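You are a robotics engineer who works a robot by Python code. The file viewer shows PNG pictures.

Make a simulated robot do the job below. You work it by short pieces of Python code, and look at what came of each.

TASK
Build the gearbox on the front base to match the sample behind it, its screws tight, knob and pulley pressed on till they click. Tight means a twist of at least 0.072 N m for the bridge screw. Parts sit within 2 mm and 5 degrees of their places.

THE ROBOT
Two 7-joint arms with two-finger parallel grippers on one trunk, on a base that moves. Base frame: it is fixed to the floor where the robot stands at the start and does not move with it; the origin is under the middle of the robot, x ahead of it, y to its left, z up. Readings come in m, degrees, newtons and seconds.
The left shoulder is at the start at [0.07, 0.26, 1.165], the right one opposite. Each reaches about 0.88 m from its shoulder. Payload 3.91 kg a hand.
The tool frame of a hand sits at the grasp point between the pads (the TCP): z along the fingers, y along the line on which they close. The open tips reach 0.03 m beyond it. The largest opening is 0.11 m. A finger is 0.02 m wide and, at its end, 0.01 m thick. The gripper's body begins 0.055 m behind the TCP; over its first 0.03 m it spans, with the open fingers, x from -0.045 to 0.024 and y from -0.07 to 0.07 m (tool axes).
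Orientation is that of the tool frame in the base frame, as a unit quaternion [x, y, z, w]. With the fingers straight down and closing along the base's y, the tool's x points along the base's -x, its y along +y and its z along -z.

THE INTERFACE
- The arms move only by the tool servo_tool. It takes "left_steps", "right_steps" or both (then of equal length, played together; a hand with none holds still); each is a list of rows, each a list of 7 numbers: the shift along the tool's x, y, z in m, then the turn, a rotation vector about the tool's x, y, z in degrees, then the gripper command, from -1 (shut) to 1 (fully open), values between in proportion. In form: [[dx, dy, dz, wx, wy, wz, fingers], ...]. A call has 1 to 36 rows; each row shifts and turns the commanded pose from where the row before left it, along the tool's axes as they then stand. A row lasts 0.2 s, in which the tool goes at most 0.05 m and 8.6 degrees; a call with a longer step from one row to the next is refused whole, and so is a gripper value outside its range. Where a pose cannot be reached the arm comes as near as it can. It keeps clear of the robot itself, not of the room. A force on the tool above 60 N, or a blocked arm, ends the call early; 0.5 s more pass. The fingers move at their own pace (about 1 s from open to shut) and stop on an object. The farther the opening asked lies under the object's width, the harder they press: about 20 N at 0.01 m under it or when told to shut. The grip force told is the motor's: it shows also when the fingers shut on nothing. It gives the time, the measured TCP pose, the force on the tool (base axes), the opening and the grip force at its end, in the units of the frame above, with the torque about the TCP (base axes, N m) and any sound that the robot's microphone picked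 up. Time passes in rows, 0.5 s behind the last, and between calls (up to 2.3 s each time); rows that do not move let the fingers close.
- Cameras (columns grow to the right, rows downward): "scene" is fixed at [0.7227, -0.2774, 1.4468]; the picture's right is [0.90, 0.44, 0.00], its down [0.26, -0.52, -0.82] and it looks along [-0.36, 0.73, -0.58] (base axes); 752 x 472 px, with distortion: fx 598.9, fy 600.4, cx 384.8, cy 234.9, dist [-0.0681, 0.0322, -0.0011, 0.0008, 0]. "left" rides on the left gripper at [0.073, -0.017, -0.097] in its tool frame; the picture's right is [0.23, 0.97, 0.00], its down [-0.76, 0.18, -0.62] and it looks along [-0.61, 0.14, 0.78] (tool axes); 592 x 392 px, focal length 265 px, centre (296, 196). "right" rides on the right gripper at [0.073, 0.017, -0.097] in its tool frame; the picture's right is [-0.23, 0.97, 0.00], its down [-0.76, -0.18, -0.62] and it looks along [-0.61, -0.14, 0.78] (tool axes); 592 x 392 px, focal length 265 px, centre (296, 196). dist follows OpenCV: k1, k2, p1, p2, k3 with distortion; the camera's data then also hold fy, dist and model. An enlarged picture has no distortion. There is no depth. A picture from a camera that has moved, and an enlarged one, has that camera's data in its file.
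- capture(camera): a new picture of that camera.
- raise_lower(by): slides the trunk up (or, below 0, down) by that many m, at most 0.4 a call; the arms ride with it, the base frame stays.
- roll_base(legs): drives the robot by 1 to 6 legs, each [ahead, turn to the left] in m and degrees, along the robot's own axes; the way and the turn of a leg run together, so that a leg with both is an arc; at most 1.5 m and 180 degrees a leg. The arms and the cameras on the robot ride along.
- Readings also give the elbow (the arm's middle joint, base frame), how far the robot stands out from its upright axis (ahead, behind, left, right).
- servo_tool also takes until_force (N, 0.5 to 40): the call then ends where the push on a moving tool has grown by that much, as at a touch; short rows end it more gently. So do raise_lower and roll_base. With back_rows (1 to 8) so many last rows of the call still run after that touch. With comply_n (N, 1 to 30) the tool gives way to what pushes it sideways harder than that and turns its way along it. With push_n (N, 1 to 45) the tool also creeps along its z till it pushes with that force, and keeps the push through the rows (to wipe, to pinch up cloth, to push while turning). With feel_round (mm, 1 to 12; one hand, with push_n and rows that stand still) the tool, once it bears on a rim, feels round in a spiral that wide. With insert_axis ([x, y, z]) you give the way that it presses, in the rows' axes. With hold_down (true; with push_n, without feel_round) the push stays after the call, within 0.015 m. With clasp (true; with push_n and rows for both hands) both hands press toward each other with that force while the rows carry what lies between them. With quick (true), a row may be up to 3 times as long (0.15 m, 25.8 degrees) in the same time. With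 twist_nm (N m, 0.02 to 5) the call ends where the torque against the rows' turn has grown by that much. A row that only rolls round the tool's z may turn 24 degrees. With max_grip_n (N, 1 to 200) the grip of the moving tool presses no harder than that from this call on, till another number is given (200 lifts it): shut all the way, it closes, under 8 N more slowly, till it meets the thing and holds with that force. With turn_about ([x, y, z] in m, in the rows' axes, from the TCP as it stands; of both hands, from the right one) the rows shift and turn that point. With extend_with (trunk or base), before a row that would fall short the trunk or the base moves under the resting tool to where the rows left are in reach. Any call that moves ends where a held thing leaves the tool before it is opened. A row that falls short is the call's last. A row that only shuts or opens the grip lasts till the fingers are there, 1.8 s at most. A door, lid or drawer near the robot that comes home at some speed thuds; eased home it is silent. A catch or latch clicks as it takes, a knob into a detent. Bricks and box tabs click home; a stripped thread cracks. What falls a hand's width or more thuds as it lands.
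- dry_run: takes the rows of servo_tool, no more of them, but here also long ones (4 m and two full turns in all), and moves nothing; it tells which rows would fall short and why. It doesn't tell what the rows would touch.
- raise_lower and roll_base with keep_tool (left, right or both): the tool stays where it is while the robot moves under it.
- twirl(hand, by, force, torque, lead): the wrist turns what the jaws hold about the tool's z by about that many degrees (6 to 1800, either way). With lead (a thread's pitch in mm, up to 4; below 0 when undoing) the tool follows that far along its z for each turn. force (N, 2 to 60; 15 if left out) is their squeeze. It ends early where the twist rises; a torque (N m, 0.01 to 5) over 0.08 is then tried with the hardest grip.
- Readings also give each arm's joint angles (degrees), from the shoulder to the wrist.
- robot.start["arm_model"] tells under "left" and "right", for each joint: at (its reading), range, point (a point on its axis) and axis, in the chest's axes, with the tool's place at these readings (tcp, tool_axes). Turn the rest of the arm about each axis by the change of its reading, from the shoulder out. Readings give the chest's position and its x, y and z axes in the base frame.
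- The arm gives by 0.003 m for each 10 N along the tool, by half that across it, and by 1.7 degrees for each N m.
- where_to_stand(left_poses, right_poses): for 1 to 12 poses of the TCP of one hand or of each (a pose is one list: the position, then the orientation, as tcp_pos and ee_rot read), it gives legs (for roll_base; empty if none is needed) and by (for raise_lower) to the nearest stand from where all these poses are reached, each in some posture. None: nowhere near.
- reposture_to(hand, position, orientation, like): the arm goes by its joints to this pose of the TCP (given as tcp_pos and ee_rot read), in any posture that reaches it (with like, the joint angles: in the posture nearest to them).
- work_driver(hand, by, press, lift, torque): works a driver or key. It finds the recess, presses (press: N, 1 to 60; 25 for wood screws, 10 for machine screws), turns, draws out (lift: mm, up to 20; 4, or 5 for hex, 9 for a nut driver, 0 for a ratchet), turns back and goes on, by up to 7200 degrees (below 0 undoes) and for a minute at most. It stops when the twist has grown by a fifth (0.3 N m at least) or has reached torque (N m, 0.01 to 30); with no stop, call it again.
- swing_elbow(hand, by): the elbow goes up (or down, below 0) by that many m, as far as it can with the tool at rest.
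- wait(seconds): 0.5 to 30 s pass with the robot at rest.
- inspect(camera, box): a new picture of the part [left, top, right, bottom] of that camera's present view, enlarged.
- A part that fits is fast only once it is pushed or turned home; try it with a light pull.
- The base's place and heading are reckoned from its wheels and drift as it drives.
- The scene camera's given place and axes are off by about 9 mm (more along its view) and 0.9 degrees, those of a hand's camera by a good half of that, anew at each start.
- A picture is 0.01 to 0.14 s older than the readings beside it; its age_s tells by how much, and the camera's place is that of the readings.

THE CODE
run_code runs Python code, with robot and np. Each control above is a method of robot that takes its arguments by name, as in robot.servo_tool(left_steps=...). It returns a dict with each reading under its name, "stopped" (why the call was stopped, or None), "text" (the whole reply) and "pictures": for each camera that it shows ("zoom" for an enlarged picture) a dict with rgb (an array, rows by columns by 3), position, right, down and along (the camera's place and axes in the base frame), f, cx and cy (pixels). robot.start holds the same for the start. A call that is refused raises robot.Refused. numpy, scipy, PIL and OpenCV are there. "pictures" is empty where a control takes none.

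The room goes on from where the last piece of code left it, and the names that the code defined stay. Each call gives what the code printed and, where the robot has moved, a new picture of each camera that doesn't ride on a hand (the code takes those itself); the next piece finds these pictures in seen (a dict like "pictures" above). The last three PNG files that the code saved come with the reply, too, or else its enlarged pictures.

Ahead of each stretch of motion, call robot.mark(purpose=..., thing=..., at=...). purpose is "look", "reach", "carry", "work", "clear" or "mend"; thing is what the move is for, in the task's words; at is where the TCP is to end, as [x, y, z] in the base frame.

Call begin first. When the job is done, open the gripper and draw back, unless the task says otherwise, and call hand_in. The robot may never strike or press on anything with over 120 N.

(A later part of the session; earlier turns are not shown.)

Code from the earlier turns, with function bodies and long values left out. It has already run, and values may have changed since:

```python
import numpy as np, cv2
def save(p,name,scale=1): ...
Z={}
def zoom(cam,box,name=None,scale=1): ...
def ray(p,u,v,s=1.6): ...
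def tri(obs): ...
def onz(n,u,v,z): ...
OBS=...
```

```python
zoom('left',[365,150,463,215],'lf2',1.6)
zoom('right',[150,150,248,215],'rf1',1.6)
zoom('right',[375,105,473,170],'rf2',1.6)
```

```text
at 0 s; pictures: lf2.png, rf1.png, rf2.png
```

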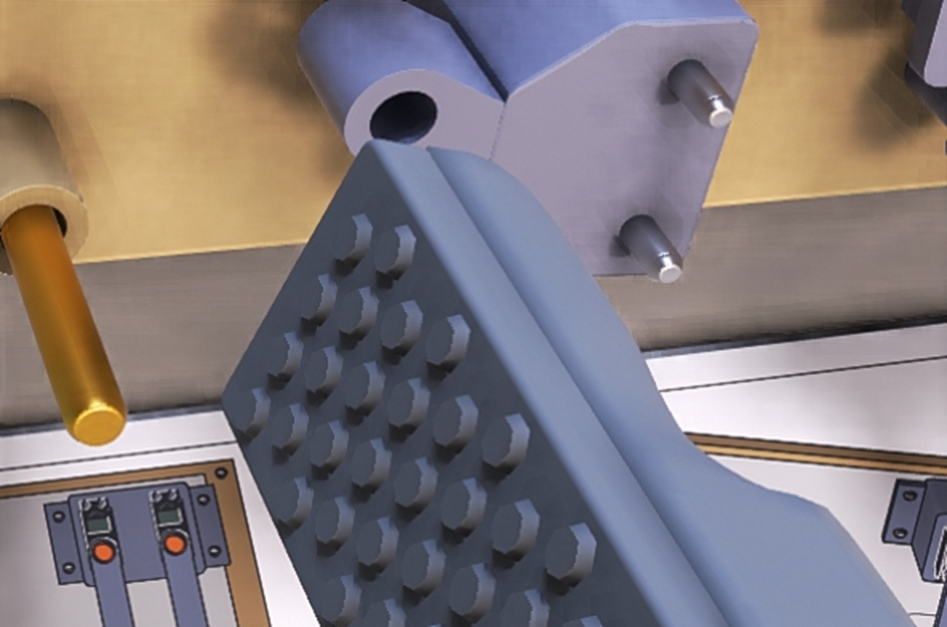

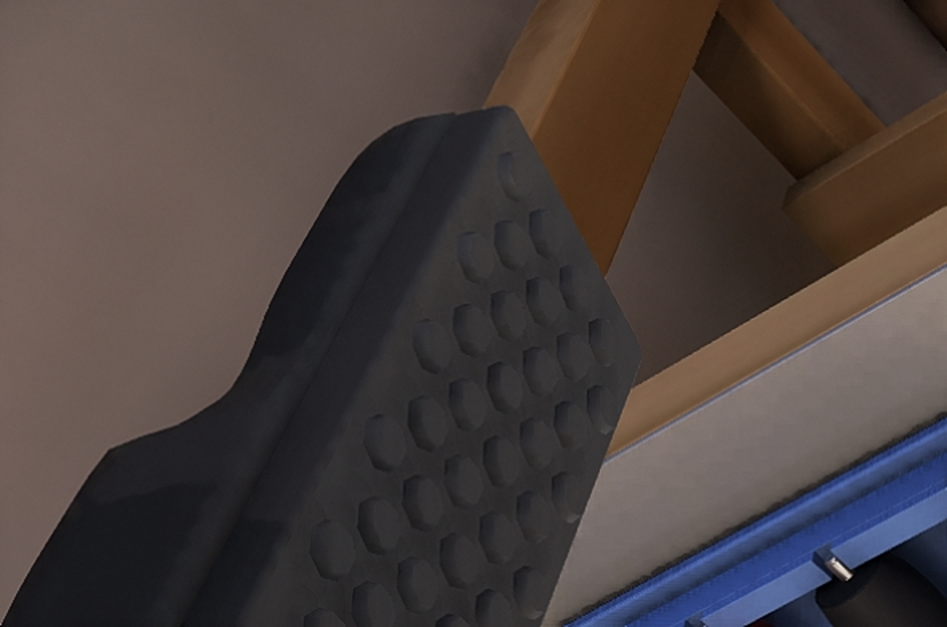

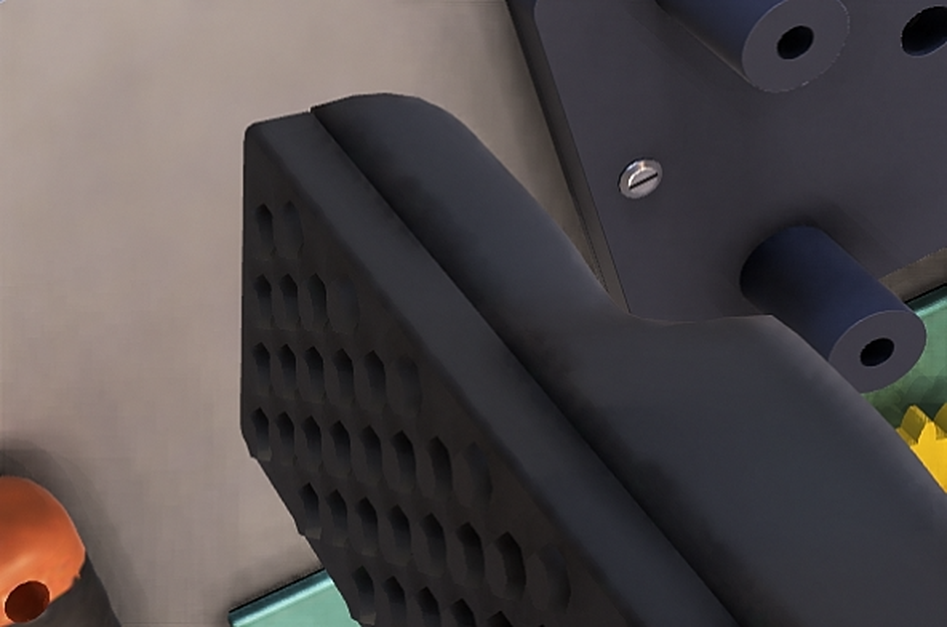

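```python
from scipy.spatial.transform import Rotation as Rot
from scipy.optimize import least_squares
print(robot.start['left_tcp_pos'],robot.start['left_ee_rot'],type(robot.start['left_tcp_pos']))
ST=robot.start
def pose_of(st,h): return np.array(st[h+'_tcp_pos'],float),Rot.from_quat(st[h+'_ee_rot']).as_matrix()
for n,p in Z.items():
    p['cam']={'s':'scene','l':'left','r':'right'}[n[0]]; p['st']=ST
def camR(p):
    M=np.array([p['right'],p['down'],p['along']]).T
    U,_,Vt=np.linalg.svd(M); return U@Vt
CAL={c:np.zeros(6) for c in ['scene','left','right']}
def campose(p,cal=None):
    c=(cal or CAL)[p['cam']]
    if 'R0' not in p: p['R0']=camR(p)
    R=p['R0']; t=np.array(p['position'])
    return R@Rot.from_rotvec(c[3:]).as_matrix(), t+R@c[:3]
def proj(p,X,cal=None,s=1.6):
    R,t=campose(p,cal); q=(np.asarray(X)-t)@R
    return np.stack([q[...,0]/q[...,2]*p['f']+p['cx'],q[...,1]/q[...,2]*p.get('fy',p['f'])+p['cy']],-1)*s
def ray(p,u,v,s=1.6):
    R,t=campose(p); d=R@np.array([(u/s-p['cx'])/p['f'],(v/s-p['cy'])/p.get('fy',p['f']),1]); return t,d/np.linalg.norm(d)
FOBS=[('lf1','left',1,-1,522,139),('lf1','left',-1,-1,524,470),('lf2','left',1,1,372,138),('lf2','left',-1,1,221,400),
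('rf1','right',1,-1,511,104),('rf1','right',-1,-1,643,356),('rf2','right',1,1,245,126),('rf2','right',-1,1,241,436),
('sf1','left',1,1,730,379),('sf1','left',-1,1,839,397),('sf1','left',-1,-1,550,638),
('sf2','right',1,1,812,295),('sf2','right',-1,1,905,320),('sf2','right',-1,-1,377,682)]
OBS['PRf'].append(('rf2',795,42)); OBS['PRb'].append(('rf2',877,352)); OBS['green'].append(('lf1',594,407))
OBS['slR']=[('s9',511,565),('l1',120,352),('rf2',641,178)]
OBS['slL']=[('s8',602,201),('l1',854,264)]
OBS['tip']=[('s10',1131,478),('r1',491,510)]
GROUPS=[['H0','H1','H2','H3','H4'],['PLf','PLb','PRf','PRb'],['bLf','bLb','b0','b1','b2','b3','b4','bRb'],['a0','a1','a2','a3','a4'],['sc1','sc2'],['slR','slL']]
def ba(verbose=True):
    global CAL,PT,FG
    keys=list(OBS); X0=np.array([tri(OBS[k])[0] for k in keys])
    def unpack(x):
        return {'scene':x[:6],'left':x[6:12],'right':x[12:18]},x[18:21],dict(zip(keys,x[21:].reshape(-1,3)))
    def res(x,lab=None):
        cal,fg,P=unpack(x); r=[]
        r+=list(cal['scene']/np.array([.006,.006,.009,.01,.01,.01]))
        for c in ['left','right']: r+=list(cal[c]/np.array([.003,.003,.005,.006,.006,.006]))
        r+=list((fg-[.01,.0005,.03])/[.0005,.0005,.0005])
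        for k in keys:
            for n,u,v in OBS[k]:
                e=proj(Z[n],P[k],cal)-[u,v]; r+=list(e/1.5)
                if lab is not None: lab.append((k,n,e.round(1)))
        for n,h,sx,sy,u,v in FOBS:
            p=Z[n]; t,R=pose_of(p['st'],h); X=t+R@np.array([sx*fg[0],sy*(p['st'][h+'_gripper_width']/2+fg[1]),fg[2]])
            e=proj(p,X,cal)-[u,v]; sg=p['f']*1.6*0.0007/np.linalg.norm(X-p['position']); r+=list(e/sg)
            if lab is not None: lab.append(('F',n,(e/sg*.7).round(2)))
        for g in GROUPS:
            zz=np.array([P[k][2] for k in g]); r+=list((zz-zz.mean())/.0001)
        return np.array(r)
    x0=np.r_[CAL['scene'],CAL['left'],CAL['right'],.01,.0005,.03,X0.ravel()]
    s=least_squares(res,x0,x_scale=.001,loss='soft_l1',f_scale=2)
    CAL,FG,PT=unpack(s.x); lab=[]; res(s.x,lab)
    if verbose:
        print('cost',s.cost,'FG',FG)
        for c in CAL: print(c,CAL[c][:3]*1000,np.degrees(CAL[c][3:]))
        print([l for l in lab if l[0]=='F' or np.abs(l[2]).max()>2.5])
        for k in keys: print(k,PT[k])
ba()
print([np.linalg.norm(PT[f'H{i}']-PT[f'H{i+1}']) for i in range(4)],[np.linalg.norm(PT[f'b{i}']-PT[f'b{i+1}']) for i in range(4)])
```

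```text
[0.3822, 0.505, 1.1428] [0.0, 1.0, -0.001, 0.0] <class 'list'>
cost 16.459188276050373 FG [0.0097 0.0008 0.03  ]
scene [2.3919 8.0283 5.0355] [-0.8086 -0.5566  0.3758]
left [-1.4659  0.1606  1.9054] [-0.0555  0.1618  0.0402]
right [-2.0539  3.1389 -6.6306] [-0.3264  0.0625  0.2743]
[('knob', 'l2', array([0.9, 4.1])), ('green', 'l2', array([-1.2,  3.9])), ('F', 'lf1', array([0.1 , 0.12])), ('F', 'lf1', array([0.06, 0.08])), ('F', 'lf2', array([-0.12, -0.19])), ('F', 'lf2', array([-0.04, -0.06])), ('F', 'rf1', array([-0.2 ,  0.06])), ('F', 'rf1', array([-0.08,  0.08])), ('F', 'rf2', array([-0.04, -0.03])), ('F', 'rf2', array([0.  , 0.08])), ('F', 'sf1', array([-0.09,  0.15])), ('F', 'sf1', array([0.1 , 0.09])), ('F', 'sf1', array([ 0.03, -0.1 ])), ('F', 'sf2', array([-0.01, -0.26])), ('F', 'sf2', array([-0.27, -0.08])), ('F', 'sf2', array([0.3 , 0.09]))]
H0 [0.4083 0.4535 0.8342]
H1 [0.4203 0.4195 0.8342]
H2 [0.4335 0.3818 0.8342]
H3 [0.4462 0.3462 0.8342]
H4 [0.4601 0.3066 0.8342]
PLf [0.3697 0.4674 0.8673]
PLb [0.43   0.4885 0.8673]
PRf [0.4401 0.2676 0.8673]
PRb [0.5004 0.2888 0.8673]
red [0.5018 0.5071 0.8473]
knob [0.5448 0.4699 0.8437]
green [0.5421 0.3857 0.8576]
spM [0.5605 0.5522 0.8419]
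bLf [0.5583 0.5254 0.8399]
bLb [0.619  0.5453 0.8399]
b0 [0.5985 0.5068 0.8399]
b1 [0.6117 0.4669 0.8399]
b2 [0.6237 0.4309 0.8399]
b3 [0.6363 0.3931 0.8399]
b4 [0.6478 0.3591 0.8399]
bRb [0.6862 0.3445 0.8399]
a0 [0.6425 0.5708 0.8766]
a1 [0.654  0.5369 0.8766]
a2 [0.6655 0.5028 0.8766]
a3 [0.6768 0.4688 0.8766]
a4 [0.6882 0.4343 0.8766]
sc1 [0.7153 0.3531 0.8414]
sc2 [0.7268 0.3193 0.8414]
slR [0.4761 0.2612 0.8354]
slL [0.3936 0.4949 0.8354]
tip [0.7103 0.2051 0.8264]
[np.float64(0.03608285653170615), np.float64(0.03990521115189625), np.float64(0.03783296212902649), np.float64(0.04198039040079829)] [np.float64(0.0420512611059816), np.float64(0.03794919790359385), np.float64(0.03980260352567835), np.float64(0.035867768900604)]
at 0 s; pictures: none, as the robot has not moved
```

```python
d=PT['H0']-PT['H4']; TH=np.degrees(np.arctan2(-d[0],d[1])); print('base angle',TH)
d=PT['b0']-PT['b4']; print('bridge angle',np.degrees(np.arctan2(-d[0],d[1])))
d=PT['a0']-PT['a4']; print('rack angle',np.degrees(np.arctan2(-d[0],d[1])))
print('tray corner',tri([('s5',101,103),('l2',738,41)]))
print('tray corner2',tri([('s10',389,247),('r1',480,380),('rf2',230,613)]))
print('rack corner',tri([('s7',622,218),('l2',751,479)]))
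print('peg',tri([('s5',326,421),('l2',465,192)]))
print('handle hole',tri([('s10',143,266),('rf2',27,601)]))
def zat(n,u,v,xy):
    o,d=ray(Z[n],u,v); s=((np.array(xy[:2])-o[:2])@d[:2])/(d[:2]@d[:2]); X=o+s*d
    return X[2],np.linalg.norm(X[:2]-xy[:2])
def dia(n,u1,u2,X):
    R,t=campose(Z[n]); return (u2-u1)/1.6/Z[n]['f']*((X-t)@R)[2]
print('axle dia',dia('s7',785,838,PT['a3']),'axle foot',zat('s7',742,535,PT['a2']))
print('hole dia',dia('s9',514,571,PT['H4']),'post dia',dia('s9',254,362,PT['PRf']),'post hole',dia('s9',289,326,PT['PRf']))
print('bridge holes',dia('s6',935,1031,PT['b4']),dia('s6',934,998,PT['b3']),dia('s4',719,762,PT['bRb']),'bar w',dia('s6',885,1075,PT['b4']))
print('spM',dia('s5',693,779,PT['spM']),dia('s5',711,761,PT['spM']))
print('knob',dia('s5',414,599,PT['knob']),'red',dia('s5',173,494,PT['red']),dia('s5',247,427,PT['red']),dia('s5',312,362,PT['red']))
print('green',dia('s5',131,513,PT['green']-[0,0,.015]),dia('s5',288,371,PT['green']), 'green top face',zat('s5',322,667,PT['green']))
print('screw head',dia('s4',957,1027,PT['sc2']))
```

```text
base angle 19.391954560556727
bridge angle 18.480141134830042
rack angle 18.52350270374678
tray corner (array([0.4495, 0.5317, 0.8252]), [np.float64(0.2), np.float64(0.2)])
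tray corner2 (array([0.5615, 0.1954, 0.8222]), [np.float64(1.2), np.float64(1.5), np.float64(0.7)])
rack corner (array([0.6282, 0.5823, 0.8386]), [np.float64(1.0), np.float64(1.0)])
peg (array([0.5217, 0.4466, 0.8378]), [np.float64(0.1), np.float64(0.1)])
handle hole (array([0.5287, 0.1488, 0.8519]), [np.float64(0.0), np.float64(0.0)])
axle dia 0.00827343320108058 axle foot (np.float64(0.8374233879343639), np.float64(9.146628639253132e-05))
hole dia 0.00872210869682142 post dia 0.015764778520361556 post hole 0.005400896344938681
bridge holes 0.014286676394071307 0.009850783443481578 0.006282468713338056 bar w 0.02827571369659946
spM 0.015216483202339506 0.008846792559499711
knob 0.03096282401571331 red 0.05601073546203055 0.031407889044129285 0.008724413623369244
green 0.059976819292813434 0.012903076684949721 green top face (np.float64(0.8398608462918126), np.float64(0.000318381527445064))
screw head 0.009799664833947837
at 0 s; pictures: none, as the robot has not moved
```

```python
th=np.radians(TH); EA=np.array([np.cos(th),np.sin(th),0]); EB=np.array([-np.sin(th),np.cos(th),0]); EZ=np.array([0,0,1.])
O=(PT['H0']+PT['H4'])/2; O[2]=0
def ab(X): X=np.asarray(X)-O; return np.array([X@EA,X@EB,X[2]])*1000
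def W(a,b,z): return O+(a*EA+b*EB+z*EZ)/1000
so=[('s1',204,113,-32,106),('s1',607,140,32,106),('s3',478,210,-32,-106),('s3',972,248,32,-106)]
def f(x):
    r=[]
    for n,u,v,a,b in so:
        c,s=np.cos(x[3]),np.sin(x[3]); r+=list(proj(Z[n],W(x[0]+c*a-s*b,x[1]+s*a+c*b,x[2]))-[u,v])
    return r
s=least_squares(f,[300,0,930,0]); print('sample screws centre',s.x,s.fun); SM=s.x
def SW(a,b,z): c,s=np.cos(SM[3]),np.sin(SM[3]); return W(SM[0]+c*a-s*b,SM[1]+s*a+c*b,z)
for nm,n,u,v,a,b in [('knob top','s1',468,130,0,78),('pulley top','s2',757,396,0,-78),('ax1','s1',500,352,0,42),('ax2','s1',569,504,0,2),('ax3','s1',640,661,0,-36),('slot screw','s3',672,543,0,-124),('post foot','s3',400,432,-32,-106)]:
    print(nm,zat(n,u,v,SW(a,b,0)))
for k in PT: print(k,ab(PT[k]).round(1))
Z['left0']['cam']='left'
print('board corner',ab(onz('s7',668,200,0.822)),ab(onz('l2',811,470,0.822)))
print('edge',ab(onz('s8',203,0,0.820)),ab(onz('s9',0,400,0.820)))
print('handle end',ab(onz('s10',67,325,0.836)),'collar',ab(onz('s10',595,395,0.832)))
zoom('scene',[520,0,752,250],'s11',1.6); Z['s11']['cam']='scene'
zoom('left',[310,160,592,340],'l3',1.6); Z['l3']['cam']='left'
zoom('right',[520,215,592,275],'r2',1.6); Z['r2']['cam']='right'
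```

```text
sample screws centre [382.5597  -4.3632 924.9567  -0.0001] [ 1.4926  1.1313 -0.7176 -2.6199  0.4497  1.5069 -1.0712 -0.2668]
knob top (np.float64(0.9420580839374795), np.float64(0.0013451805167927838))
pulley top (np.float64(0.9382440317154319), np.float64(0.0005435935708359452))
ax1 (np.float64(0.9240245791514163), np.float64(0.0007741984252317153))
ax2 (np.float64(0.9241829373299082), np.float64(0.0009005669712097602))
ax3 (np.float64(0.9241098745260187), np.float64(0.0009099346845715181))
slot screw (np.float64(0.8830515392273582), np.float64(0.00018146214556128868))
post foot (np.float64(0.8834084253471239), np.float64(0.0005116467660474928))
H0 [  0.   77.9 834.2]
H1 [ -0.   41.8 834.2]
H2 [ -0.    1.9 834.2]
H3 [  0.  -35.9 834.2]
H4 [  0.  -77.9 834.2]
PLf [-31.8 103.9 867.3]
PLb [ 32.  103.8 867.3]
PRf [ -31.8 -108.   867.3]
PRb [  32.1 -108.   867.3]
red [105.9  97.5 847.3]
knob [134.1  48.  843.7]
green [103.7 -30.5 857.6]
spM [176.3 120.4 841.9]
bLf [165.3  95.9 839.9]
bLb [229.2  94.5 839.9]
b0 [197.   65.  839.9]
b1 [196.2  23.  839.9]
b2 [195.6 -15.  839.9]
b3 [195.  -54.8 839.9]
b4 [194.5 -90.6 839.9]
bRb [ 225.9 -117.2  839.9]
a0 [259.8 110.8 876.6]
a1 [259.4  75.  876.6]
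a2 [258.9  39.  876.6]
a3 [258.3   3.2 876.6]
a4 [257.6 -33.2 876.6]
sc1 [ 256.2 -118.7  841.4]
sc2 [ 255.8 -154.5  841.4]
slR [   0.  -126.   835.4]
slL [ -0.1 121.9 835.4]
tip [ 202.3 -256.7  826.4]
board corner [263.5645 155.1961 822.    ] [262.9345 153.4171 822.    ]
edge [-84.1921 201.7295 820.    ] [-83.6224 -84.7978 820.    ]
handle end [  -2.1581 -252.7232  836.    ] collar [ 100.6428 -253.9548  832.    ]
at 0 s; pictures: s11.png, l3.png, r2.png
```

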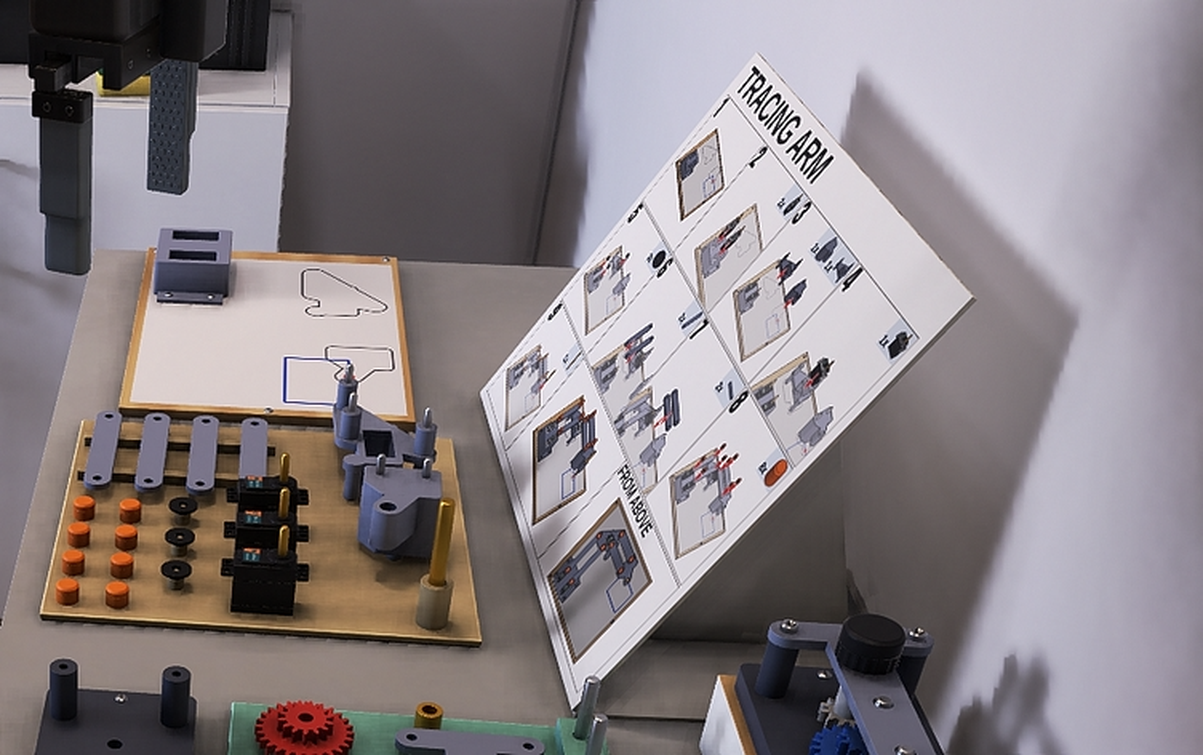

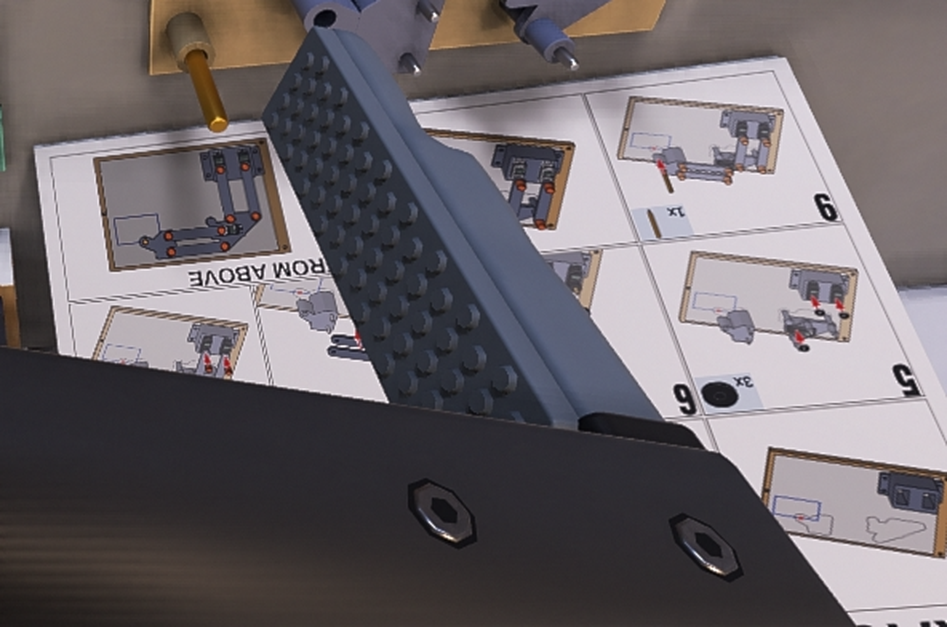

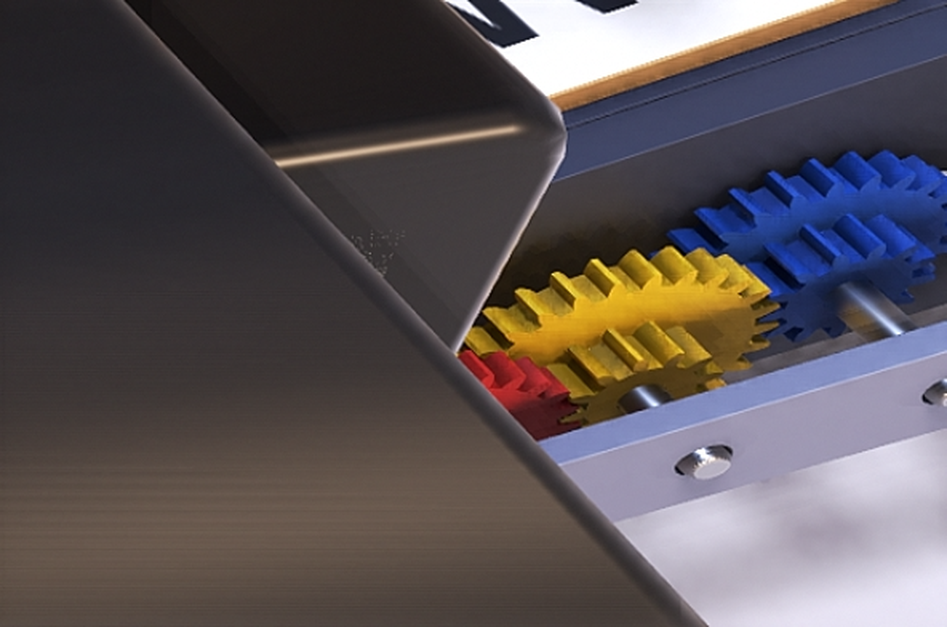

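```python
import time
from scipy.spatial.transform import Slerp
R_DOWN=np.diag([-1.,1,-1])
def Ryaw(deg): return Rot.from_euler('z',TH+deg,degrees=True).as_matrix()@R_DOWN
def G(w): return float(np.clip(w/55-1,-1,1))   # opening in mm -> command
CMD={'left':[np.array([0.3822,0.505,1.1428]),R_DOWN.copy(),1.0],'right':[np.array([0.3134,0.0476,1.1597]),R_DOWN.copy(),1.0]}
LOG=[]
def dense(wps,rad=0.03,n=400):
    P=[np.array(w[0],float) for w in wps]; pts=[P[0]]; par=[0.]
    for i in range(1,len(P)):
        if i<len(P)-1:
            l0=np.linalg.norm(P[i]-P[i-1]); l1=np.linalg.norm(P[i+1]-P[i])
            f0=min(rad/max(l0,1e-9),.5); f1=min(rad/max(l1,1e-9),.5)
            A=P[i]+(P[i-1]-P[i])*f0; B=P[i]+(P[i+1]-P[i])*f1
            for t in np.linspace(0,1,21): pts.append((1-t)**2*A+2*t*(1-t)*P[i]+t*t*B); par.append(i-f0+t*(f0+f1))
        else: pts.append(P[i]); par.append(float(i))
    par=np.array(par)+np.arange(len(par))*1e-9; pts=np.array(pts); u=np.linspace(0,len(P)-1,n)
    pos=np.stack([np.interp(u,par,pts[:,k]) for k in range(3)],1); pos[-1]=P[-1]
    rot=Slerp(np.arange(len(P)),Rot.from_matrix([w[1] for w in wps]))(u)
    g=np.interp(u,np.arange(len(P)),[w[2] for w in wps])
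    return pos,rot,g
def plan(h,wps,v=0.04,w=8.0,rad=0.03,n=None,start=None):
    s0=start or CMD[h]; full=[tuple(s0)]
    for q in wps:
        q=list(q)+[None]*(3-len(q)); full.append((q[0] if q[0] is not None else full[-1][0],q[1] if q[1] is not None else full[-1][1],q[2] if q[2] is not None else full[-1][2]))
    pos,rot,g=dense(full,rad)
    ds=np.linalg.norm(np.diff(pos,axis=0),axis=1)/v; da=np.degrees((rot[:-1].inv()*rot[1:]).magnitude())/w; dg=np.abs(np.diff(g))/.4
    c=np.r_[0,np.cumsum(np.maximum(np.maximum(ds,da),dg)+1e-9)]; L=c[-1]
    N=n or (int(np.ceil(L))+2 if L>1 else (2 if L>.3 else 1))
    wt=np.ones(N)
    if N>=4: wt[[0,-1]]=.3; wt[[1,-2]]=.72
    elif N==3: wt[[0,-1]]=.6
    s=np.cumsum(wt)/wt.sum()*L; idx=np.interp(s,c,np.arange(len(c)))
    sl=Slerp(np.arange(len(c)),rot); rows=[]; p,R=full[0][0],full[0][1]
    for i in idx:
        i=min(i,len(c)-1); p1=np.array([np.interp(i,np.arange(len(c)),pos[:,k]) for k in range(3)]); R1=sl(i).as_matrix()
        rows.append([*(R.T@(p1-p)),*np.degrees(Rot.from_matrix(R.T@R1).as_rotvec()),float(np.clip(np.interp(i,np.arange(len(c)),g),-1,1))]); p,R=p1,R1
    return [[float(x) for x in r] for r in rows],[p,R,full[-1][2]]
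def yaw_of(R): 
    return (np.degrees(np.arctan2(-R[1,0],-R[0,0]))-TH+180)%360-180
def report(r,h):
    t,R=pose_of(r,h); e=Rot.from_matrix(R@CMD[h][1].T).as_rotvec()
    print(f"t={r['time']} {h} ab={ab(t).round(1)} cmd={ab(CMD[h][0]).round(1)} rot err(a,b,z)={np.degrees([e@EA,e@EB,e[2]]).round(2)} F(a,b,z)={np.array([np.dot(r[h+'_contact_force'],EA),np.dot(r[h+'_contact_force'],EB),r[h+'_contact_force'][2]]).round(1)} T={r[h+'_ft_torque']} w={r[h+'_gripper_width']*1000:.1f} gf={r[h+'_grip_force']} stop={r['stopped']} q={r[h+'_joint angles']}")
    known=set(r.keys())
    for l in r['text'].split('\n'):
        if l.split(':')[0] not in ST and l.strip(): print('   >',l)
def run(h,rows,end=None,**kw):
    global LAST
    r=robot.servo_tool(**{h+'_steps':rows},**kw); LAST=r
    if end is not None: CMD[h]=end
    LOG.append((h,[np.copy(x) for x in CMD[h]],{k:v for k,v in r.items() if k!='pictures'})); report(r,h); return r
def go(h,wps,v=0.04,w=8.0,rad=0.03,n=None,**kw):
    rows,end=plan(h,wps,v,w,rad,n); return run(h,rows,end,**kw)
LAST=ST
def snap(cam,box,name,scale=1.6,show=True):
    z=robot.inspect(camera=cam,box=[float(v) for v in box])['pictures']['zoom'] if box is not None else robot.capture(camera=cam)['pictures'][cam]
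    z['cam']=cam; z['st']={k:v for k,v in LAST.items() if k!='pictures'}; z['cmd']={h:[np.copy(x) for x in CMD[h]] for h in CMD}; Z[name]=z
    if show: save(z,name+'.png',scale)
    return z
def look(cam,X,name,mag=6,show=True):
    p=robot.capture(camera=cam)['pictures'][cam]; p['cam']=cam; H_,W_=p['rgb'].shape[:2]
    u,v=proj(p,X,s=1)
    if cam=='scene':
        x,y=(u-p['cx'])/p['f'],(v-p['cy'])/p['fy']; r2=x*x+y*y; k=1-0.0681*r2+0.0322*r2*r2; u,v=p['cx']+x*k*p['f'],p['cy']+y*k*p['fy']
    w,h=W_/mag,H_/mag; l=np.clip(u-w/2,0,W_-w); t=np.clip(v-h/2,0,H_-h)
    return snap(cam,[round(l),round(t),round(l+w),round(t+h)],name,show=show)
RG=Ryaw(-90)
rows,end=plan('left',[(W(230,111,985),RG,G(40)),(W(259.8,110.8,925),RG,G(30))])
print(len(rows)); print(robot.dry_run(left_steps=rows)['text'])
def dry(h,poses):
    p,R,g=CMD[h]; rows=[]
    for p1,R1 in poses:
        rows.append([*(R.T@(p1-p)),*np.degrees(Rot.from_matrix(R.T@R1).as_rotvec()),g]); p,R=p1,R1
    print(robot.dry_run(**{h+'_steps':[[float(x) for x in r] for r in rows]})['text'])
dry('left',[(W(260,111,885),RG),(W(0,78,940),RG),(W(0,78,880),RG),(W(256,-190,870),RG),(W(-32,-108,900),RG),(W(196,0,865),RG),(W(100,0,950),Ryaw(-180)),(W(0,0,900),Ryaw(-270))])
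```

```text
13
left hand would fall short: row 11, 12, 13 (row 11: joint 1, 2 at its end (1 is at the shoulder); short by 0.011 m and 0.0 degrees; another posture of the arm reaches the last pose; with extend_with the robot looks for a place from which the rows are in reach)
left hand would fall short: row 1, 4, 5, 6, 7 (row 1: joint 1, 2 at its end (1 is at the shoulder); short by 0.044 m and 8.0 degrees; another posture of the arm reaches the last pose; with extend_with the robot looks for a place from which the rows are in reach)
at 0 s; pictures: scene
```

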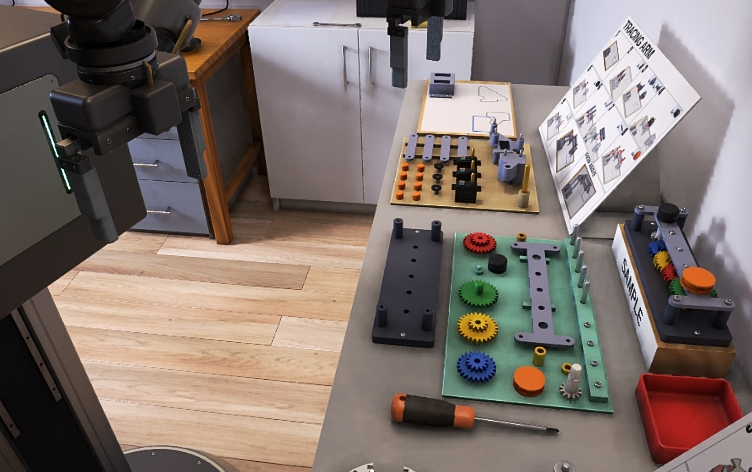

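```python
AM=ST['arm_model']
def fk(h,q,chest):
    m=AM[h]; R=np.eye(3); t=np.zeros(3); pts=[]; axs=[]
    for i in range(7):
        a=np.array(m['axis'][i]); a/=np.linalg.norm(a); p=np.array(m['point'][i])
        pts.append(R@p+t+chest); axs.append(R@a)
        Ri=Rot.from_rotvec(a*np.radians(q[i]-m['at'][i])).as_matrix()
        t=t+R@(p-Ri@p); R=R@Ri
    return R@np.array(m['tcp'])+t+chest, R@np.array(m['tool_axes']).T, np.array(pts), np.array(axs)
def ik(h,p,Rt,q0,chest,it=150,k0=0.15):
    rg=np.array(AM[h]['range']); mid=rg.mean(1); half=(rg[:,1]-rg[:,0])/2; q=np.array(q0,float)
    for i in range(it):
        t,R,pts,axs=fk(h,q,chest); e=np.r_[p-t,0.3*Rot.from_matrix(Rt@R.T).as_rotvec()]
        J=np.r_[np.cross(axs,t-pts).T,0.3*axs.T]; Jp=J.T@np.linalg.inv(J@J.T+1e-4*np.eye(6))
        x=(q-mid)/half; dq=Jp@e+(np.eye(7)-Jp@J)@(-k0*x**5)*(i<it-15)
        dq*=min(1,0.2/np.abs(dq).max()); q=np.clip(q+np.degrees(dq),rg[:,0],rg[:,1])
    return q,np.linalg.norm(e),np.minimum(q-rg[:,0],rg[:,1]-q).min(),pts[3]
CH=np.array([0,0,1.165])
poses=[(W(260,111,885),RG),(W(0,78,940),RG),(W(0,78,870),RG),(W(256,-190,870),RG),(W(-32,-108,900),RG),(W(196,0,865),RG),(W(100,0,950),Ryaw(-180)),(W(0,0,900),Ryaw(-270)),(W(-32,-108,1050),Ryaw(-90)),(W(-32,104,1050),Ryaw(-90))]
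for dz in [0,-.1,-.2,-.28]:
  for q0 in [ST['left_joint angles'],[70,30,50,90,60,40,-60]]:
    print('dz',dz,q0); q=q0
    for p,R in poses:
        q,e,m,el=ik('left',p,R,q,CH+[0,0,dz]); print('  ',q.round(0),round(e*1000,1),round(m),el.round(2))
```

```text
dz 0 [-6.9, 133.3, 11.0, 110.5, -73.3, 40.1, 123.7]
   [-66. 147.   0.  48. -13.  55.  70.] 96.7 0 [0.37 0.47 1.27]
   [-37. 127.  16. 121. -53.  12.  72.] 0.0 20 [0.24 0.55 1.34]
   [-49. 128.  16. 119. -45.   4.  72.] 0.0 17 [0.27 0.55 1.3 ]
   [-66. 147.  27.  54. -36.  43.  79.] 272.3 0 [0.38 0.45 1.27]
   [-62. 147.  44. 124. -53.   5. 103.] 1.3 0 [0.37 0.45 1.3 ]
   [-66. 147.  24.  70. -40.  33.  65.] 52.4 0 [0.38 0.46 1.27]
   [-52. 140.  30.  99. -53.  23. -19.] 0.0 7 [0.33 0.49 1.33]
   [-52. 136.  27. 121. -48.   7. -96.] 0.0 11 [0.31 0.51 1.32]
   [ -35.  147.    3.  113.   -9.   54. -172.] 527.5 0 [0.28 0.46 1.41]
   [ -19.  147.  -14.  125.  -27.   31. -172.] 610.3 0 [0.2  0.47 1.45]
dz 0 [70, 30, 50, 90, 60, 40, -60]
   [ 96.  28. 147.  29.  50.  57. 124.] 37.9 0 [0.4  0.45 1.18]
   [115.  -7. 115. 121.  59.  11.  88.] 0.0 16 [0.42 0.24 1.32]
   [105.  -5. 117. 118.  60.   2.  90.] 0.0 18 [0.44 0.25 1.25]
   [ 93.   3. 147.  22.  37.  66. 139.] 143.3 0 [0.45 0.3  1.16]
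   [124. -23. 147. 125.  40.   6. 112.] 7.4 0 [0.38 0.13 1.34]
   [100.   1. 124.  63.  62.  24. 132.] 0.0 22 [0.45 0.29 1.21]
   [114. -11. 119.  98.  63.  20.  24.] 0.0 12 [0.42 0.22 1.3 ]
   [112. -17. 122. 121.  58.   5. -81.] 0.0 6 [0.42 0.18 1.29]
   [ 125.  -23.  110.  121.   77.   30. -172.] 432.4 0 [0.37 0.14 1.36]
   [ 113.   -9.   84.  124.   84.   24. -172.] 557.4 0 [0.42 0.23 1.32]
dz -0.1 [-6.9, 133.3, 11.0, 110.5, -73.3, 40.1, 123.7]
   [-65. 147.  -0.  48. -25.  63.  62.] 58.4 0 [0.37 0.47 1.17]
   [-22. 131.  16. 120. -60.  26.  71.] 0.0 16 [0.19 0.54 1.29]
   [-32. 128.  16. 121. -55.  16.  72.] 0.0 19 [0.22 0.55 1.25]
   [-66. 147.  28.  53. -47.  50.  73.] 256.9 0 [0.38 0.45 1.17]
   [-48. 146.  48. 126. -58.  19. 103.] 0.0 1 [0.32 0.45 1.27]
   [-62. 147.  32.  69. -57.  37.  56.] 16.5 0 [0.37 0.45 1.2 ]
   [-41. 143.  31.  96. -61.  34. -23.] 0.0 4 [0.3  0.48 1.28]
   [-38. 135.  30. 123. -57.  20. -96.] 0.0 12 [0.26 0.51 1.27]
   [ -36.  147.  -31.  110.   55.   65. -172.] 513.6 0 [0.27 0.48 1.3 ]
   [ -66.  147.  -96.  121.   84.   67. -172.] 790.5 0 [0.34 0.49 1.19]
dz -0.1 [70, 30, 50, 90, 60, 40, -60]
   [109.  27. 147.  35.  50.  64. 122.] 30.7 0 [0.39 0.45 1.15]
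   [128. -10. 110. 120.  60.  26.  88.] 0.0 13 [0.37 0.23 1.29]
   [119.  -8. 113. 121.  59.  16.  87.] 0.0 15 [0.41 0.24 1.24]
   [104.   3. 147.  29.  42.  71. 144.] 149.9 0 [0.44 0.3  1.13]
   [140. -23. 147. 126.  40.  20. 112.] 6.7 0 [0.32 0.13 1.32]
   [112.   2. 127.  67.  63.  34. 130.] 0.0 20 [0.43 0.3  1.19]
   [126. -10. 120.  96.  64.  33.  25.] 0.0 13 [0.38 0.22 1.27]
   [126. -18. 119. 123.  58.  20. -82.] 0.0 5 [0.38 0.17 1.27]
   [ 134.  -23.  105.  114.   84.   41. -172.] 392.8 0 [0.33 0.14 1.31]
   [ 124.  -10.   77.  118.   84.   35. -172.] 547.1 0 [0.38 0.23 1.29]
dz -0.2 [-6.9, 133.3, 11.0, 110.5, -73.3, 40.1, 123.7]
   [-56. 147. -12.  47. -11.  73.  72.] 93.0 0 [0.35 0.47 1.11]
   [-13. 138.  16. 113. -66.  41.  64.] 0.0 9 [0.16 0.51 1.24]
   [-19. 133.  16. 119. -62.  31.  69.] 0.0 14 [0.18 0.53 1.2 ]
   [-61. 147.  23.  53. -48.  59.  73.] 280.7 0 [0.37 0.46 1.1 ]
   [-35. 146.  50. 121. -63.  35.  99.] 0.0 1 [0.28 0.45 1.22]
   [-54. 147.  31.  63. -68.  46.  47.] 49.5 0 [0.35 0.45 1.14]
   [-34. 147.  31.  87. -71.  46. -32.] 7.0 0 [0.27 0.45 1.22]
   [ -25.  139.   31.  118.  -63.   35. -100.] 0.0 8 [0.22 0.5  1.22]
   [ -28.  147.  -37.  105.   74.   69. -172.] 454.9 0 [0.23 0.48 1.23]
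   [ -66.  147. -115.  121.   84.   82. -172.] 872.6 0 [0.34 0.49 1.1 ]
dz -0.2 [70, 30, 50, 90, 60, 40, -60]
   [ 99.  24. 147.   2. -52. 107.  34.] 104.8 0 [0.41 0.43 0.99]
   [124.   3. 117.  91. -84. 115. -91.] 322.7 0 [0.39 0.31 1.16]
   [ 117.    9.  120.   93.  -84.  115. -104.] 393.0 0 [0.41 0.35 1.12]
   [ 98.  -1. 147.   2. -34. 103.  77.] 165.1 0 [0.45 0.27 0.99]
   [119. -23. 121. 101. -84. 115. -69.] 339.0 0 [0.39 0.14 1.13]
   [104.   8. 147.  25. -84. 115. -16.] 127.1 0 [0.44 0.33 1.03]
   [137.  -7. 122.  88.  67.  47.  32.] 0.0 16 [0.34 0.24 1.23]
   [138. -19. 116. 118.  61.  35. -78.] 0.0 4 [0.33 0.16 1.23]
   [ 149.  -23.  113.  100.   84.   50. -172.] 307.0 0 [0.27 0.14 1.27]
   [ 139.   -8.   78.  103.   84.   45. -172.] 506.8 0 [0.32 0.24 1.25]
dz -0.28 [-6.9, 133.3, 11.0, 110.5, -73.3, 40.1, 123.7]
   [-59. 147. -15.  25.  29.  92. 107.] 56.3 0 [0.35 0.47 1.02]
   [ -9. 146.  14. 103. -71.  53.  54.] 0.0 1 [0.15 0.46 1.2 ]
   [-12. 139.  16. 112. -67.  43.  63.] 0.0 8 [0.16 0.5  1.16]
   [-54. 147.  13.  54. -34.  70.  83.] 303.8 0 [0.35 0.46 1.05]
   [-29. 147.  54. 113. -73.  46.  91.] 9.0 0 [0.25 0.44 1.17]
   [-47. 147.  20.  58. -68.  59.  43.] 111.0 0 [0.33 0.46 1.08]
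   [-32. 147.  30.  73. -84.  55. -49.] 57.4 0 [0.26 0.45 1.15]
   [ -18.  145.   29.  110.  -68.   47. -108.] 0.0 2 [0.19 0.47 1.18]
   [ -20.  147.  -35.   95.   84.   72. -172.] 383.2 0 [0.2  0.48 1.17]
   [ -66.  147. -147.  119.   84.   80. -172.] 973.7 0 [0.34 0.48 1.03]
dz -0.28 [70, 30, 50, 90, 60, 40, -60]
   [109.  23. 147.   3. -33. 107.  50.] 96.1 0 [0.4  0.42 0.97]
   [132.  -1. 119.  86. -84. 115. -74.] 241.1 0 [0.36 0.28 1.13]
   [125.   3. 117.  91. -84. 115. -89.] 313.2 0 [0.39 0.31 1.09]
   [110.  -1. 147.   7. -14. 103.  95.] 192.6 0 [0.43 0.27 0.99]
   [130. -23. 127.  97. -84. 115. -59.] 278.1 0 [0.36 0.13 1.1 ]
   [113.   6. 147.  28. -84. 115.  -6.] 62.5 0 [0.43 0.32 1.01]
   [ 131.   -1.  146.   58.  -84.  115. -120.] 151.8 0 [0.37 0.27 1.12]
   [146. -18. 116. 110.  66.  48. -71.] 0.0 5 [0.29 0.17 1.18]
   [ 162.  -13.  138.   82.   84.   68. -172.] 174.2 0 [0.21 0.2  1.23]
   [ 154.   -1.   93.   82.   84.   57. -172.] 412.8 0 [0.24 0.28 1.23]
at 0 s; pictures: none, as the robot has not moved
```

```python
def q4(R): return [float(x) for x in Rot.from_matrix(R).as_quat()]
def P7(p,R): return [float(x) for x in p]+q4(R)
lp=[(W(260,111,885),RG),(W(0,78,940),RG),(W(0,78,870),RG),(W(256,-190,870),RG),(W(-32,-108,900),RG),(W(196,0,865),RG),(W(0,0,900),Ryaw(-270)),(W(-32,-108,1050),RG),(W(-32,104,1050),RG)]
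r=robot.where_to_stand(left_poses=[P7(*x) for x in lp],right_poses=[P7(W(80,-254,862),Ryaw(0))]); print(r['text'])
def mkfk(h):
    m=AM[h]; A=np.array(m['axis']); A/=np.linalg.norm(A,axis=1)[:,None]; Pp=np.array(m['point']); at=np.array(m['at']); tcp=np.array(m['tcp']); TA=np.array(m['tool_axes']).T
    K=[np.array([[0,-a[2],a[1]],[a[2],0,-a[0]],[-a[1],a[0],0]]) for a in A]; K2=[k@k for k in K]; I=np.eye(3)
    def f(q):
        d=np.radians(q-at); R=I; t=np.zeros(3); pts=np.empty((7,3)); axs=np.empty((7,3))
        for i in range(7):
            pts[i]=R@Pp[i]+t; axs[i]=R@A[i]; R=R@(I+np.sin(d[i])*K[i]+(1-np.cos(d[i]))*K2[i]); t=pts[i]-R@Pp[i]
        return R@tcp+t,R@TA,pts,axs
    return f
FK={h:mkfk(h) for h in AM}
def ik2(h,p,Rt,q0):
    rg=np.array(AM[h]['range']); mid=rg.mean(1); half=(rg[:,1]-rg[:,0])/2
    def res(q):
        t,R,pts,axs=FK[h](q); return np.r_[(p-t)*1000,300*Rot.from_matrix(Rt@R.T).as_rotvec(),((q-mid)/half)**5]
    def jac(q):
        t,R,pts,axs=FK[h](q); return np.r_[-np.cross(axs,t-pts).T*17.453,-axs.T*5.236,np.diag(5*((q-mid)/half)**4/half)]
    s=least_squares(res,np.clip(q0,rg[:,0]+.1,rg[:,1]-.1),jac,bounds=(rg[:,0],rg[:,1]),max_nfev=200)
    return s.x,np.linalg.norm(s.fun[:6]),np.minimum(s.x-rg[:,0],rg[:,1]-s.x).min(),FK[h](s.x)[2][3]
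def inchest(p,R,x,y,hd,zc):
    Rb=Rot.from_euler('z',hd,degrees=True).as_matrix(); return Rb.T@(p-[x,y,zc]),Rb.T@R
t0=time.time()
for (x,y,hd) in [(.08,0,0),(.13,0,0),(.13,.02,19),(.15,-.02,10),(.16,-.04,19)]:
  for zc in [1.165,1.3]:
    for q0 in [ST['left_joint angles'],[70,30,50,90,60,40,60]]:
        out=[]
        for p,R in lp:
            if not np.allclose(R,RG): continue
            q,e,m,el=ik2('left',*inchest(p,R,x,y,hd,zc),q0); out.append(f"{m:.0f}" if e<1 else f"X{e:.0f}")
        print((x,y,hd,zc),ab([x,y,0]).round(0),q0[:2],out,q.round(0))
print(time.time()-t0)
```

```text
legs: [[0.15, 0.0], [0.0, 15.0]]
by: 0.0
(0.08, 0, 0, 1.165) [-460. -241.    0.] [-6.9, 133.3] ['2', '8', '11', 'X89', '2', '3', '3', '5'] [  6. 128.  -5. 139. -61.  26.  71.]
(0.08, 0, 0, 1.165) [-460. -241.    0.] [70, 30] ['21', '8', '11', '10', 'X5', '18', 'X10', '5'] [136.  -5. 101. 139.  50.  25.  62.]
(0.08, 0, 0, 1.3) [-460. -241.    0.] [-6.9, 133.3] ['X74', '11', 'X18', 'X163', 'X62', 'X73', '2', '5'] [-18. 120.  -9. 139. -50.  -1.  71.]
(0.08, 0, 0, 1.3) [-460. -241.    0.] [70, 30] ['20', '17', '21', '15', 'X6', '19', 'X6', '5'] [117.   5. 114. 139.  53.  -1.  61.]
(0.13, 0, 0, 1.165) [-413. -257.    0.] [-6.9, 133.3] ['9', '0', '4', 'X60', 'X28', '8', 'X28', 'X3'] [  8. 147. -28. 144. -36.  23.  65.]
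(0.13, 0, 0, 1.165) [-413. -257.    0.] [70, 30] ['22', '1', '4', '5', 'X27', '16', 'X28', 'X1'] [166.  10. 126. 144.   6.  20.  57.]
(0.13, 0, 0, 1.3) [-413. -257.    0.] [-6.9, 133.3] ['X49', '10', 'X13', 'X138', 'X66', 'X55', 'X32', 'X4'] [-31. 146. -40. 144.  -2.  -8.  59.]
(0.13, 0, 0, 1.3) [-413. -257.    0.] [70, 30] ['21', '10', '19', '7', 'X3', '17', 'X30', 'X4'] [148.  32. 138. 144.   1.  -8.  58.]
(0.13, 0.02, 19, 1.165) [-406. -239.    0.] [-6.9, 133.3] ['X64', '10', '5', 'X214', 'X77', 'X78', 'X48', '8'] [-29. 133.  40. 136. -63.  26.  78.]
(0.13, 0.02, 19, 1.165) [-406. -239.    0.] [70, 30] ['18', '4', '4', '0', 'X106', '1', 'X109', '5'] [147. -18. 134. 136.  39.  25.  73.]
(0.13, 0.02, 19, 1.3) [-406. -239.    0.] [-6.9, 133.3] ['X136', 'X8', 'X64', 'X276', 'X142', 'X155', 'X72', '7'] [-50. 134.  33. 137. -53.   1.  78.]
(0.13, 0.02, 19, 1.3) [-406. -239.    0.] [70, 30] ['21', '4', '4', 'X2', 'X105', '2', 'X107', '7'] [122. -16. 134. 137.  45.   0.  72.]
(0.15, -0.02, 10, 1.165) [-401. -283.    0.] [-6.9, 133.3] ['0', '6', '9', 'X115', 'X13', '0', 'X7', '4'] [ -0. 128.   3. 140. -60.  25.  68.]
(0.15, -0.02, 10, 1.165) [-401. -283.    0.] [70, 30] ['20', '6', '9', '0', 'X31', '10', 'X36', '4'] [139.  -8. 108. 140.  46.  24.  56.]
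(0.15, -0.02, 10, 1.3) [-401. -283.    0.] [-6.9, 133.3] ['X79', '7', 'X29', 'X185', 'X83', 'X85', 'X13', '3'] [-26. 123.   0. 141. -49.  -2.  67.]
(0.15, -0.02, 10, 1.3) [-401. -283.    0.] [70, 30] ['20', '15', '17', '2', 'X30', '11', 'X32', '3'] [117.   1. 117. 141.  52.  -2.  55.]
(0.16, -0.04, 19, 1.165) [-398. -305.    0.] [-6.9, 133.3] ['X44', '14', '12', 'X169', 'X29', 'X43', '0', '11'] [-18. 129.  22. 133. -63.  26.  63.]
(0.16, -0.04, 19, 1.165) [-398. -305.    0.] [70, 30] ['18', '10', '11', 'X5', 'X56', '6', 'X60', '10'] [140. -13. 119. 133.  46.  26.  63.]
(0.16, -0.04, 19, 1.3) [-398. -305.    0.] [-6.9, 133.3] ['X119', '2', 'X41', 'X235', 'X101', 'X126', 'X24', '11'] [-41. 126.  20. 133. -53.   2.  64.]
(0.16, -0.04, 19, 1.3) [-398. -305.    0.] [70, 30] ['17', '11', '10', '2', 'X56', '7', 'X56', '11'] [116.  -9. 121. 133.  53.   2.  62.]
3.4414055347442627
at 0 s; pictures: scene
```

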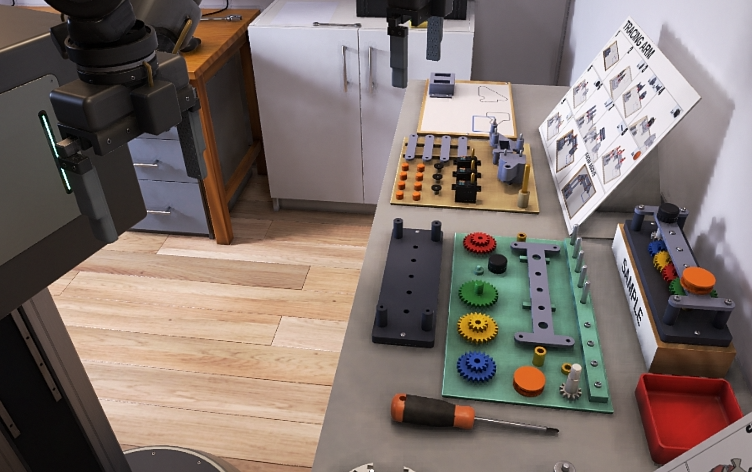

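```python
t0=time.time()
xs=np.arange(.25,.76,.05); ys=np.arange(.6,-.01,-.05)
for dz in [-.10,-.28,-.42]:
  for q0 in [[-7,120,11,110,-60,30,60],[90,20,90,90,60,30,60]]:
    print('dz',dz,q0,'cols y',ys.round(2))
    for x in xs[::-1]:
        out=[]
        for y in ys:
            q,e,m,el=ik2('left',np.array([x,y,dz]),RG,q0); out.append(f"{m:3.0f}" if e<1 else "  .")
        print(f"{x:.2f}",' '.join(out))
print(time.time()-t0)
```

```text
dz -0.1 [-7, 120, 11, 110, -60, 30, 60] cols y [ 0.6   0.55  0.5   0.45  0.4   0.35  0.3   0.25  0.2   0.15  0.1   0.05 -0.  ]
0.75   .   .   .   .   .   .   .   .   .   .   .   .   .
0.70   .   .   .   .   .   .   .   .   .   .   .   .   .
0.65   .   .   .   .   .   .   .   .   .   .   .   .   .
0.60   .   .   0   0   0   .   .   .   .   .   .   .   .
0.55   5   6   6   5   3   1   0   .   .   .   .   .   .
0.50  11  11  11  10   8   6   2   0   .   .   .   .   .
0.45  15  15  14  14  12   9   6   1   .   .   .   .   .
0.40  17  17  17  16  15  13   9   4   0   .   .   .   .
0.35  18  18  18  14   8   4   2   1   0   .   .   .   .
0.30  18  18  13   5   0   .   .   .   .   .   .   .   .
0.25  16  14   6   .   .   .   .   .   .   .   .   .   .
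dz -0.1 [90, 20, 90, 90, 60, 30, 60] cols y [ 0.6   0.55  0.5   0.45  0.4   0.35  0.3   0.25  0.2   0.15  0.1   0.05 -0.  ]
0.75   .   .   .   .   .   .   .   .   .   .   .   .   .
0.70   .   .   .   .   .   .   .   .   .   .   .   .   .
0.65   .   .   0   7  10  10   9   7   3   0   .   .   .
0.60   5  14  18  19  19  13   8   4   0   .   .   .   .
0.55  22  22  22  20  14   8   4   1   .   .   .   .   .
0.50  24  24  23  17  11   6   3   .   .   .   .   .   .
0.45  26  26  21  15   9   5   2   .   .   .   .   .   .
0.40  27  27  20  14   9   5   1   .   .   .   .   .   .
0.35  28  27  20  13   9   5   1   .   .   .   .   .   .
0.30  29  21  12   6   0   .   .   .   .   .   .   .   .
0.25  24  14   6   .   .   .   .   .   .   .   .   .   .
dz -0.28 [-7, 120, 11, 110, -60, 30, 60] cols y [ 0.6   0.55  0.5   0.45  0.4   0.35  0.3   0.25  0.2   0.15  0.1   0.05 -0.  ]
0.75   .   .   .   .   .   .   .   .   .   .   .   .   .
0.70   .   .   .   .   .   .   .   .   .   .   .   .   .
0.65   .   .   .   .   .   .   .   .   .   .   .   .   .
0.60   .   .   0   .   .   .   .   .   .   .   .   .   .
0.55   3   4   5   4   2   0   .   .   .   .   .   .   .
0.50  10  11  11   9   7   4   1   .   .   .   .   .   .
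0.45  18  18  17  14  11   7   3   .   .   .   .   .   .
0.40  29  27  24  20  15  10   5   .   .   .   .   .   .
0.35  33  28  20  14   9   5   2   .   .   .   .   .   .
0.30  29  20  13   6   0   .   .   .   .   .   .   .   .
0.25  23  14   6   .   .   .   .   .   .   .   .   .   .
dz -0.28 [90, 20, 90, 90, 60, 30, 60] cols y [ 0.6   0.55  0.5   0.45  0.4   0.35  0.3   0.25  0.2   0.15  0.1   0.05 -0.  ]
0.75   .   .   .   .   .   .   .   .   .   .   .   .   .
0.70   .   .   .   .   .   5   7   6   4   0   .   .   .
0.65   .   .  13  19  20  16  10   6   2   0   .   .   .
0.60  14  20  20  21  16  10   5   2   .   .   .   .   .
0.55  21  21  22  19  13   8   3   0   .   .   .   .   .
0.50  22  23  23  17  11   7   3   .   .   .   .   .   .
0.45  24  24  23  17  11   6   2   .   .   .   .   .   .
0.40  25  25  25  18  12   7   3   .   .   .   .   .   .
0.35  26  26  20  14   8   5   3   .   .   .   .   .   .
0.30  28  21  13   5   0   .   .   .   .   .   .   .   .
0.25  24  14   6   .   .   .   .   .   .   .   .   .   .
dz -0.42 [-7, 120, 11, 110, -60, 30, 60] cols y [ 0.6   0.55  0.5   0.45  0.4   0.35  0.3   0.25  0.2   0.15  0.1   0.05 -0.  ]
0.75   .   .   .   .   .   .   .   .   .   .   .   .   .
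0.70   .   .   .   .   .   .   .   .   .   .   .   .   .
0.65   .   .   .   .   .   .   .   .   .   .   .   .   .
0.60   .   .   .   .   .   .   .   .   .   .   .   .   .
0.55   .   .   .   .   .   .   .   .   .   .   .   .   .
0.50   .   .   .   .   .   .   .   .   .   .   .   .   .
0.45   .   .   .   .   .   .   .   .   .   .   .   .   .
0.40   .   .   .   .   .   .   .   .   .   .   .   .   .
0.35   4   3   0   .   .   .   .   .   .   .   .   .   .
0.30  15  24  22   .   .   .   .   .   .   .   .   .   .
0.25  35  27  20  13   8   4   1   .   .   .   .   .   .
dz -0.42 [90, 20, 90, 90, 60, 30, 60] cols y [ 0.6   0.55  0.5   0.45  0.4   0.35  0.3   0.25  0.2   0.15  0.1   0.05 -0.  ]
0.75   .   .   .   .   .   .   .   .   .   .   .   .   .
0.70   .   .   .   .   .   .   .   .   .   .   .   .   .
0.65   .   .   .  10  19  20  14   9   5   2   0   0   .
0.60   .  16  21  23  18  12   7   3   0   .   .   .   .
0.55  19  21  22  20  14   9   4   1   .   .   .   .   .
0.50  20  21  22  18  12   7   3   0   .   .   .   .   .
0.45  21  21  22  17  11   7   3   .   .   .   .   .   .
0.40  21  22  22  18  12   7   3   .   .   .   .   .   .
0.35  22  22  22  20  13   8   3   .   .   .   .   .   .
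0.30  22  21  21  20  15  10   4   .   .   .   .   .   .
0.25  22  21  20  13   8   4   2   .   .   .   .   .   .
14.384915113449097
at 0 s; pictures: none, as the robot has not moved
```

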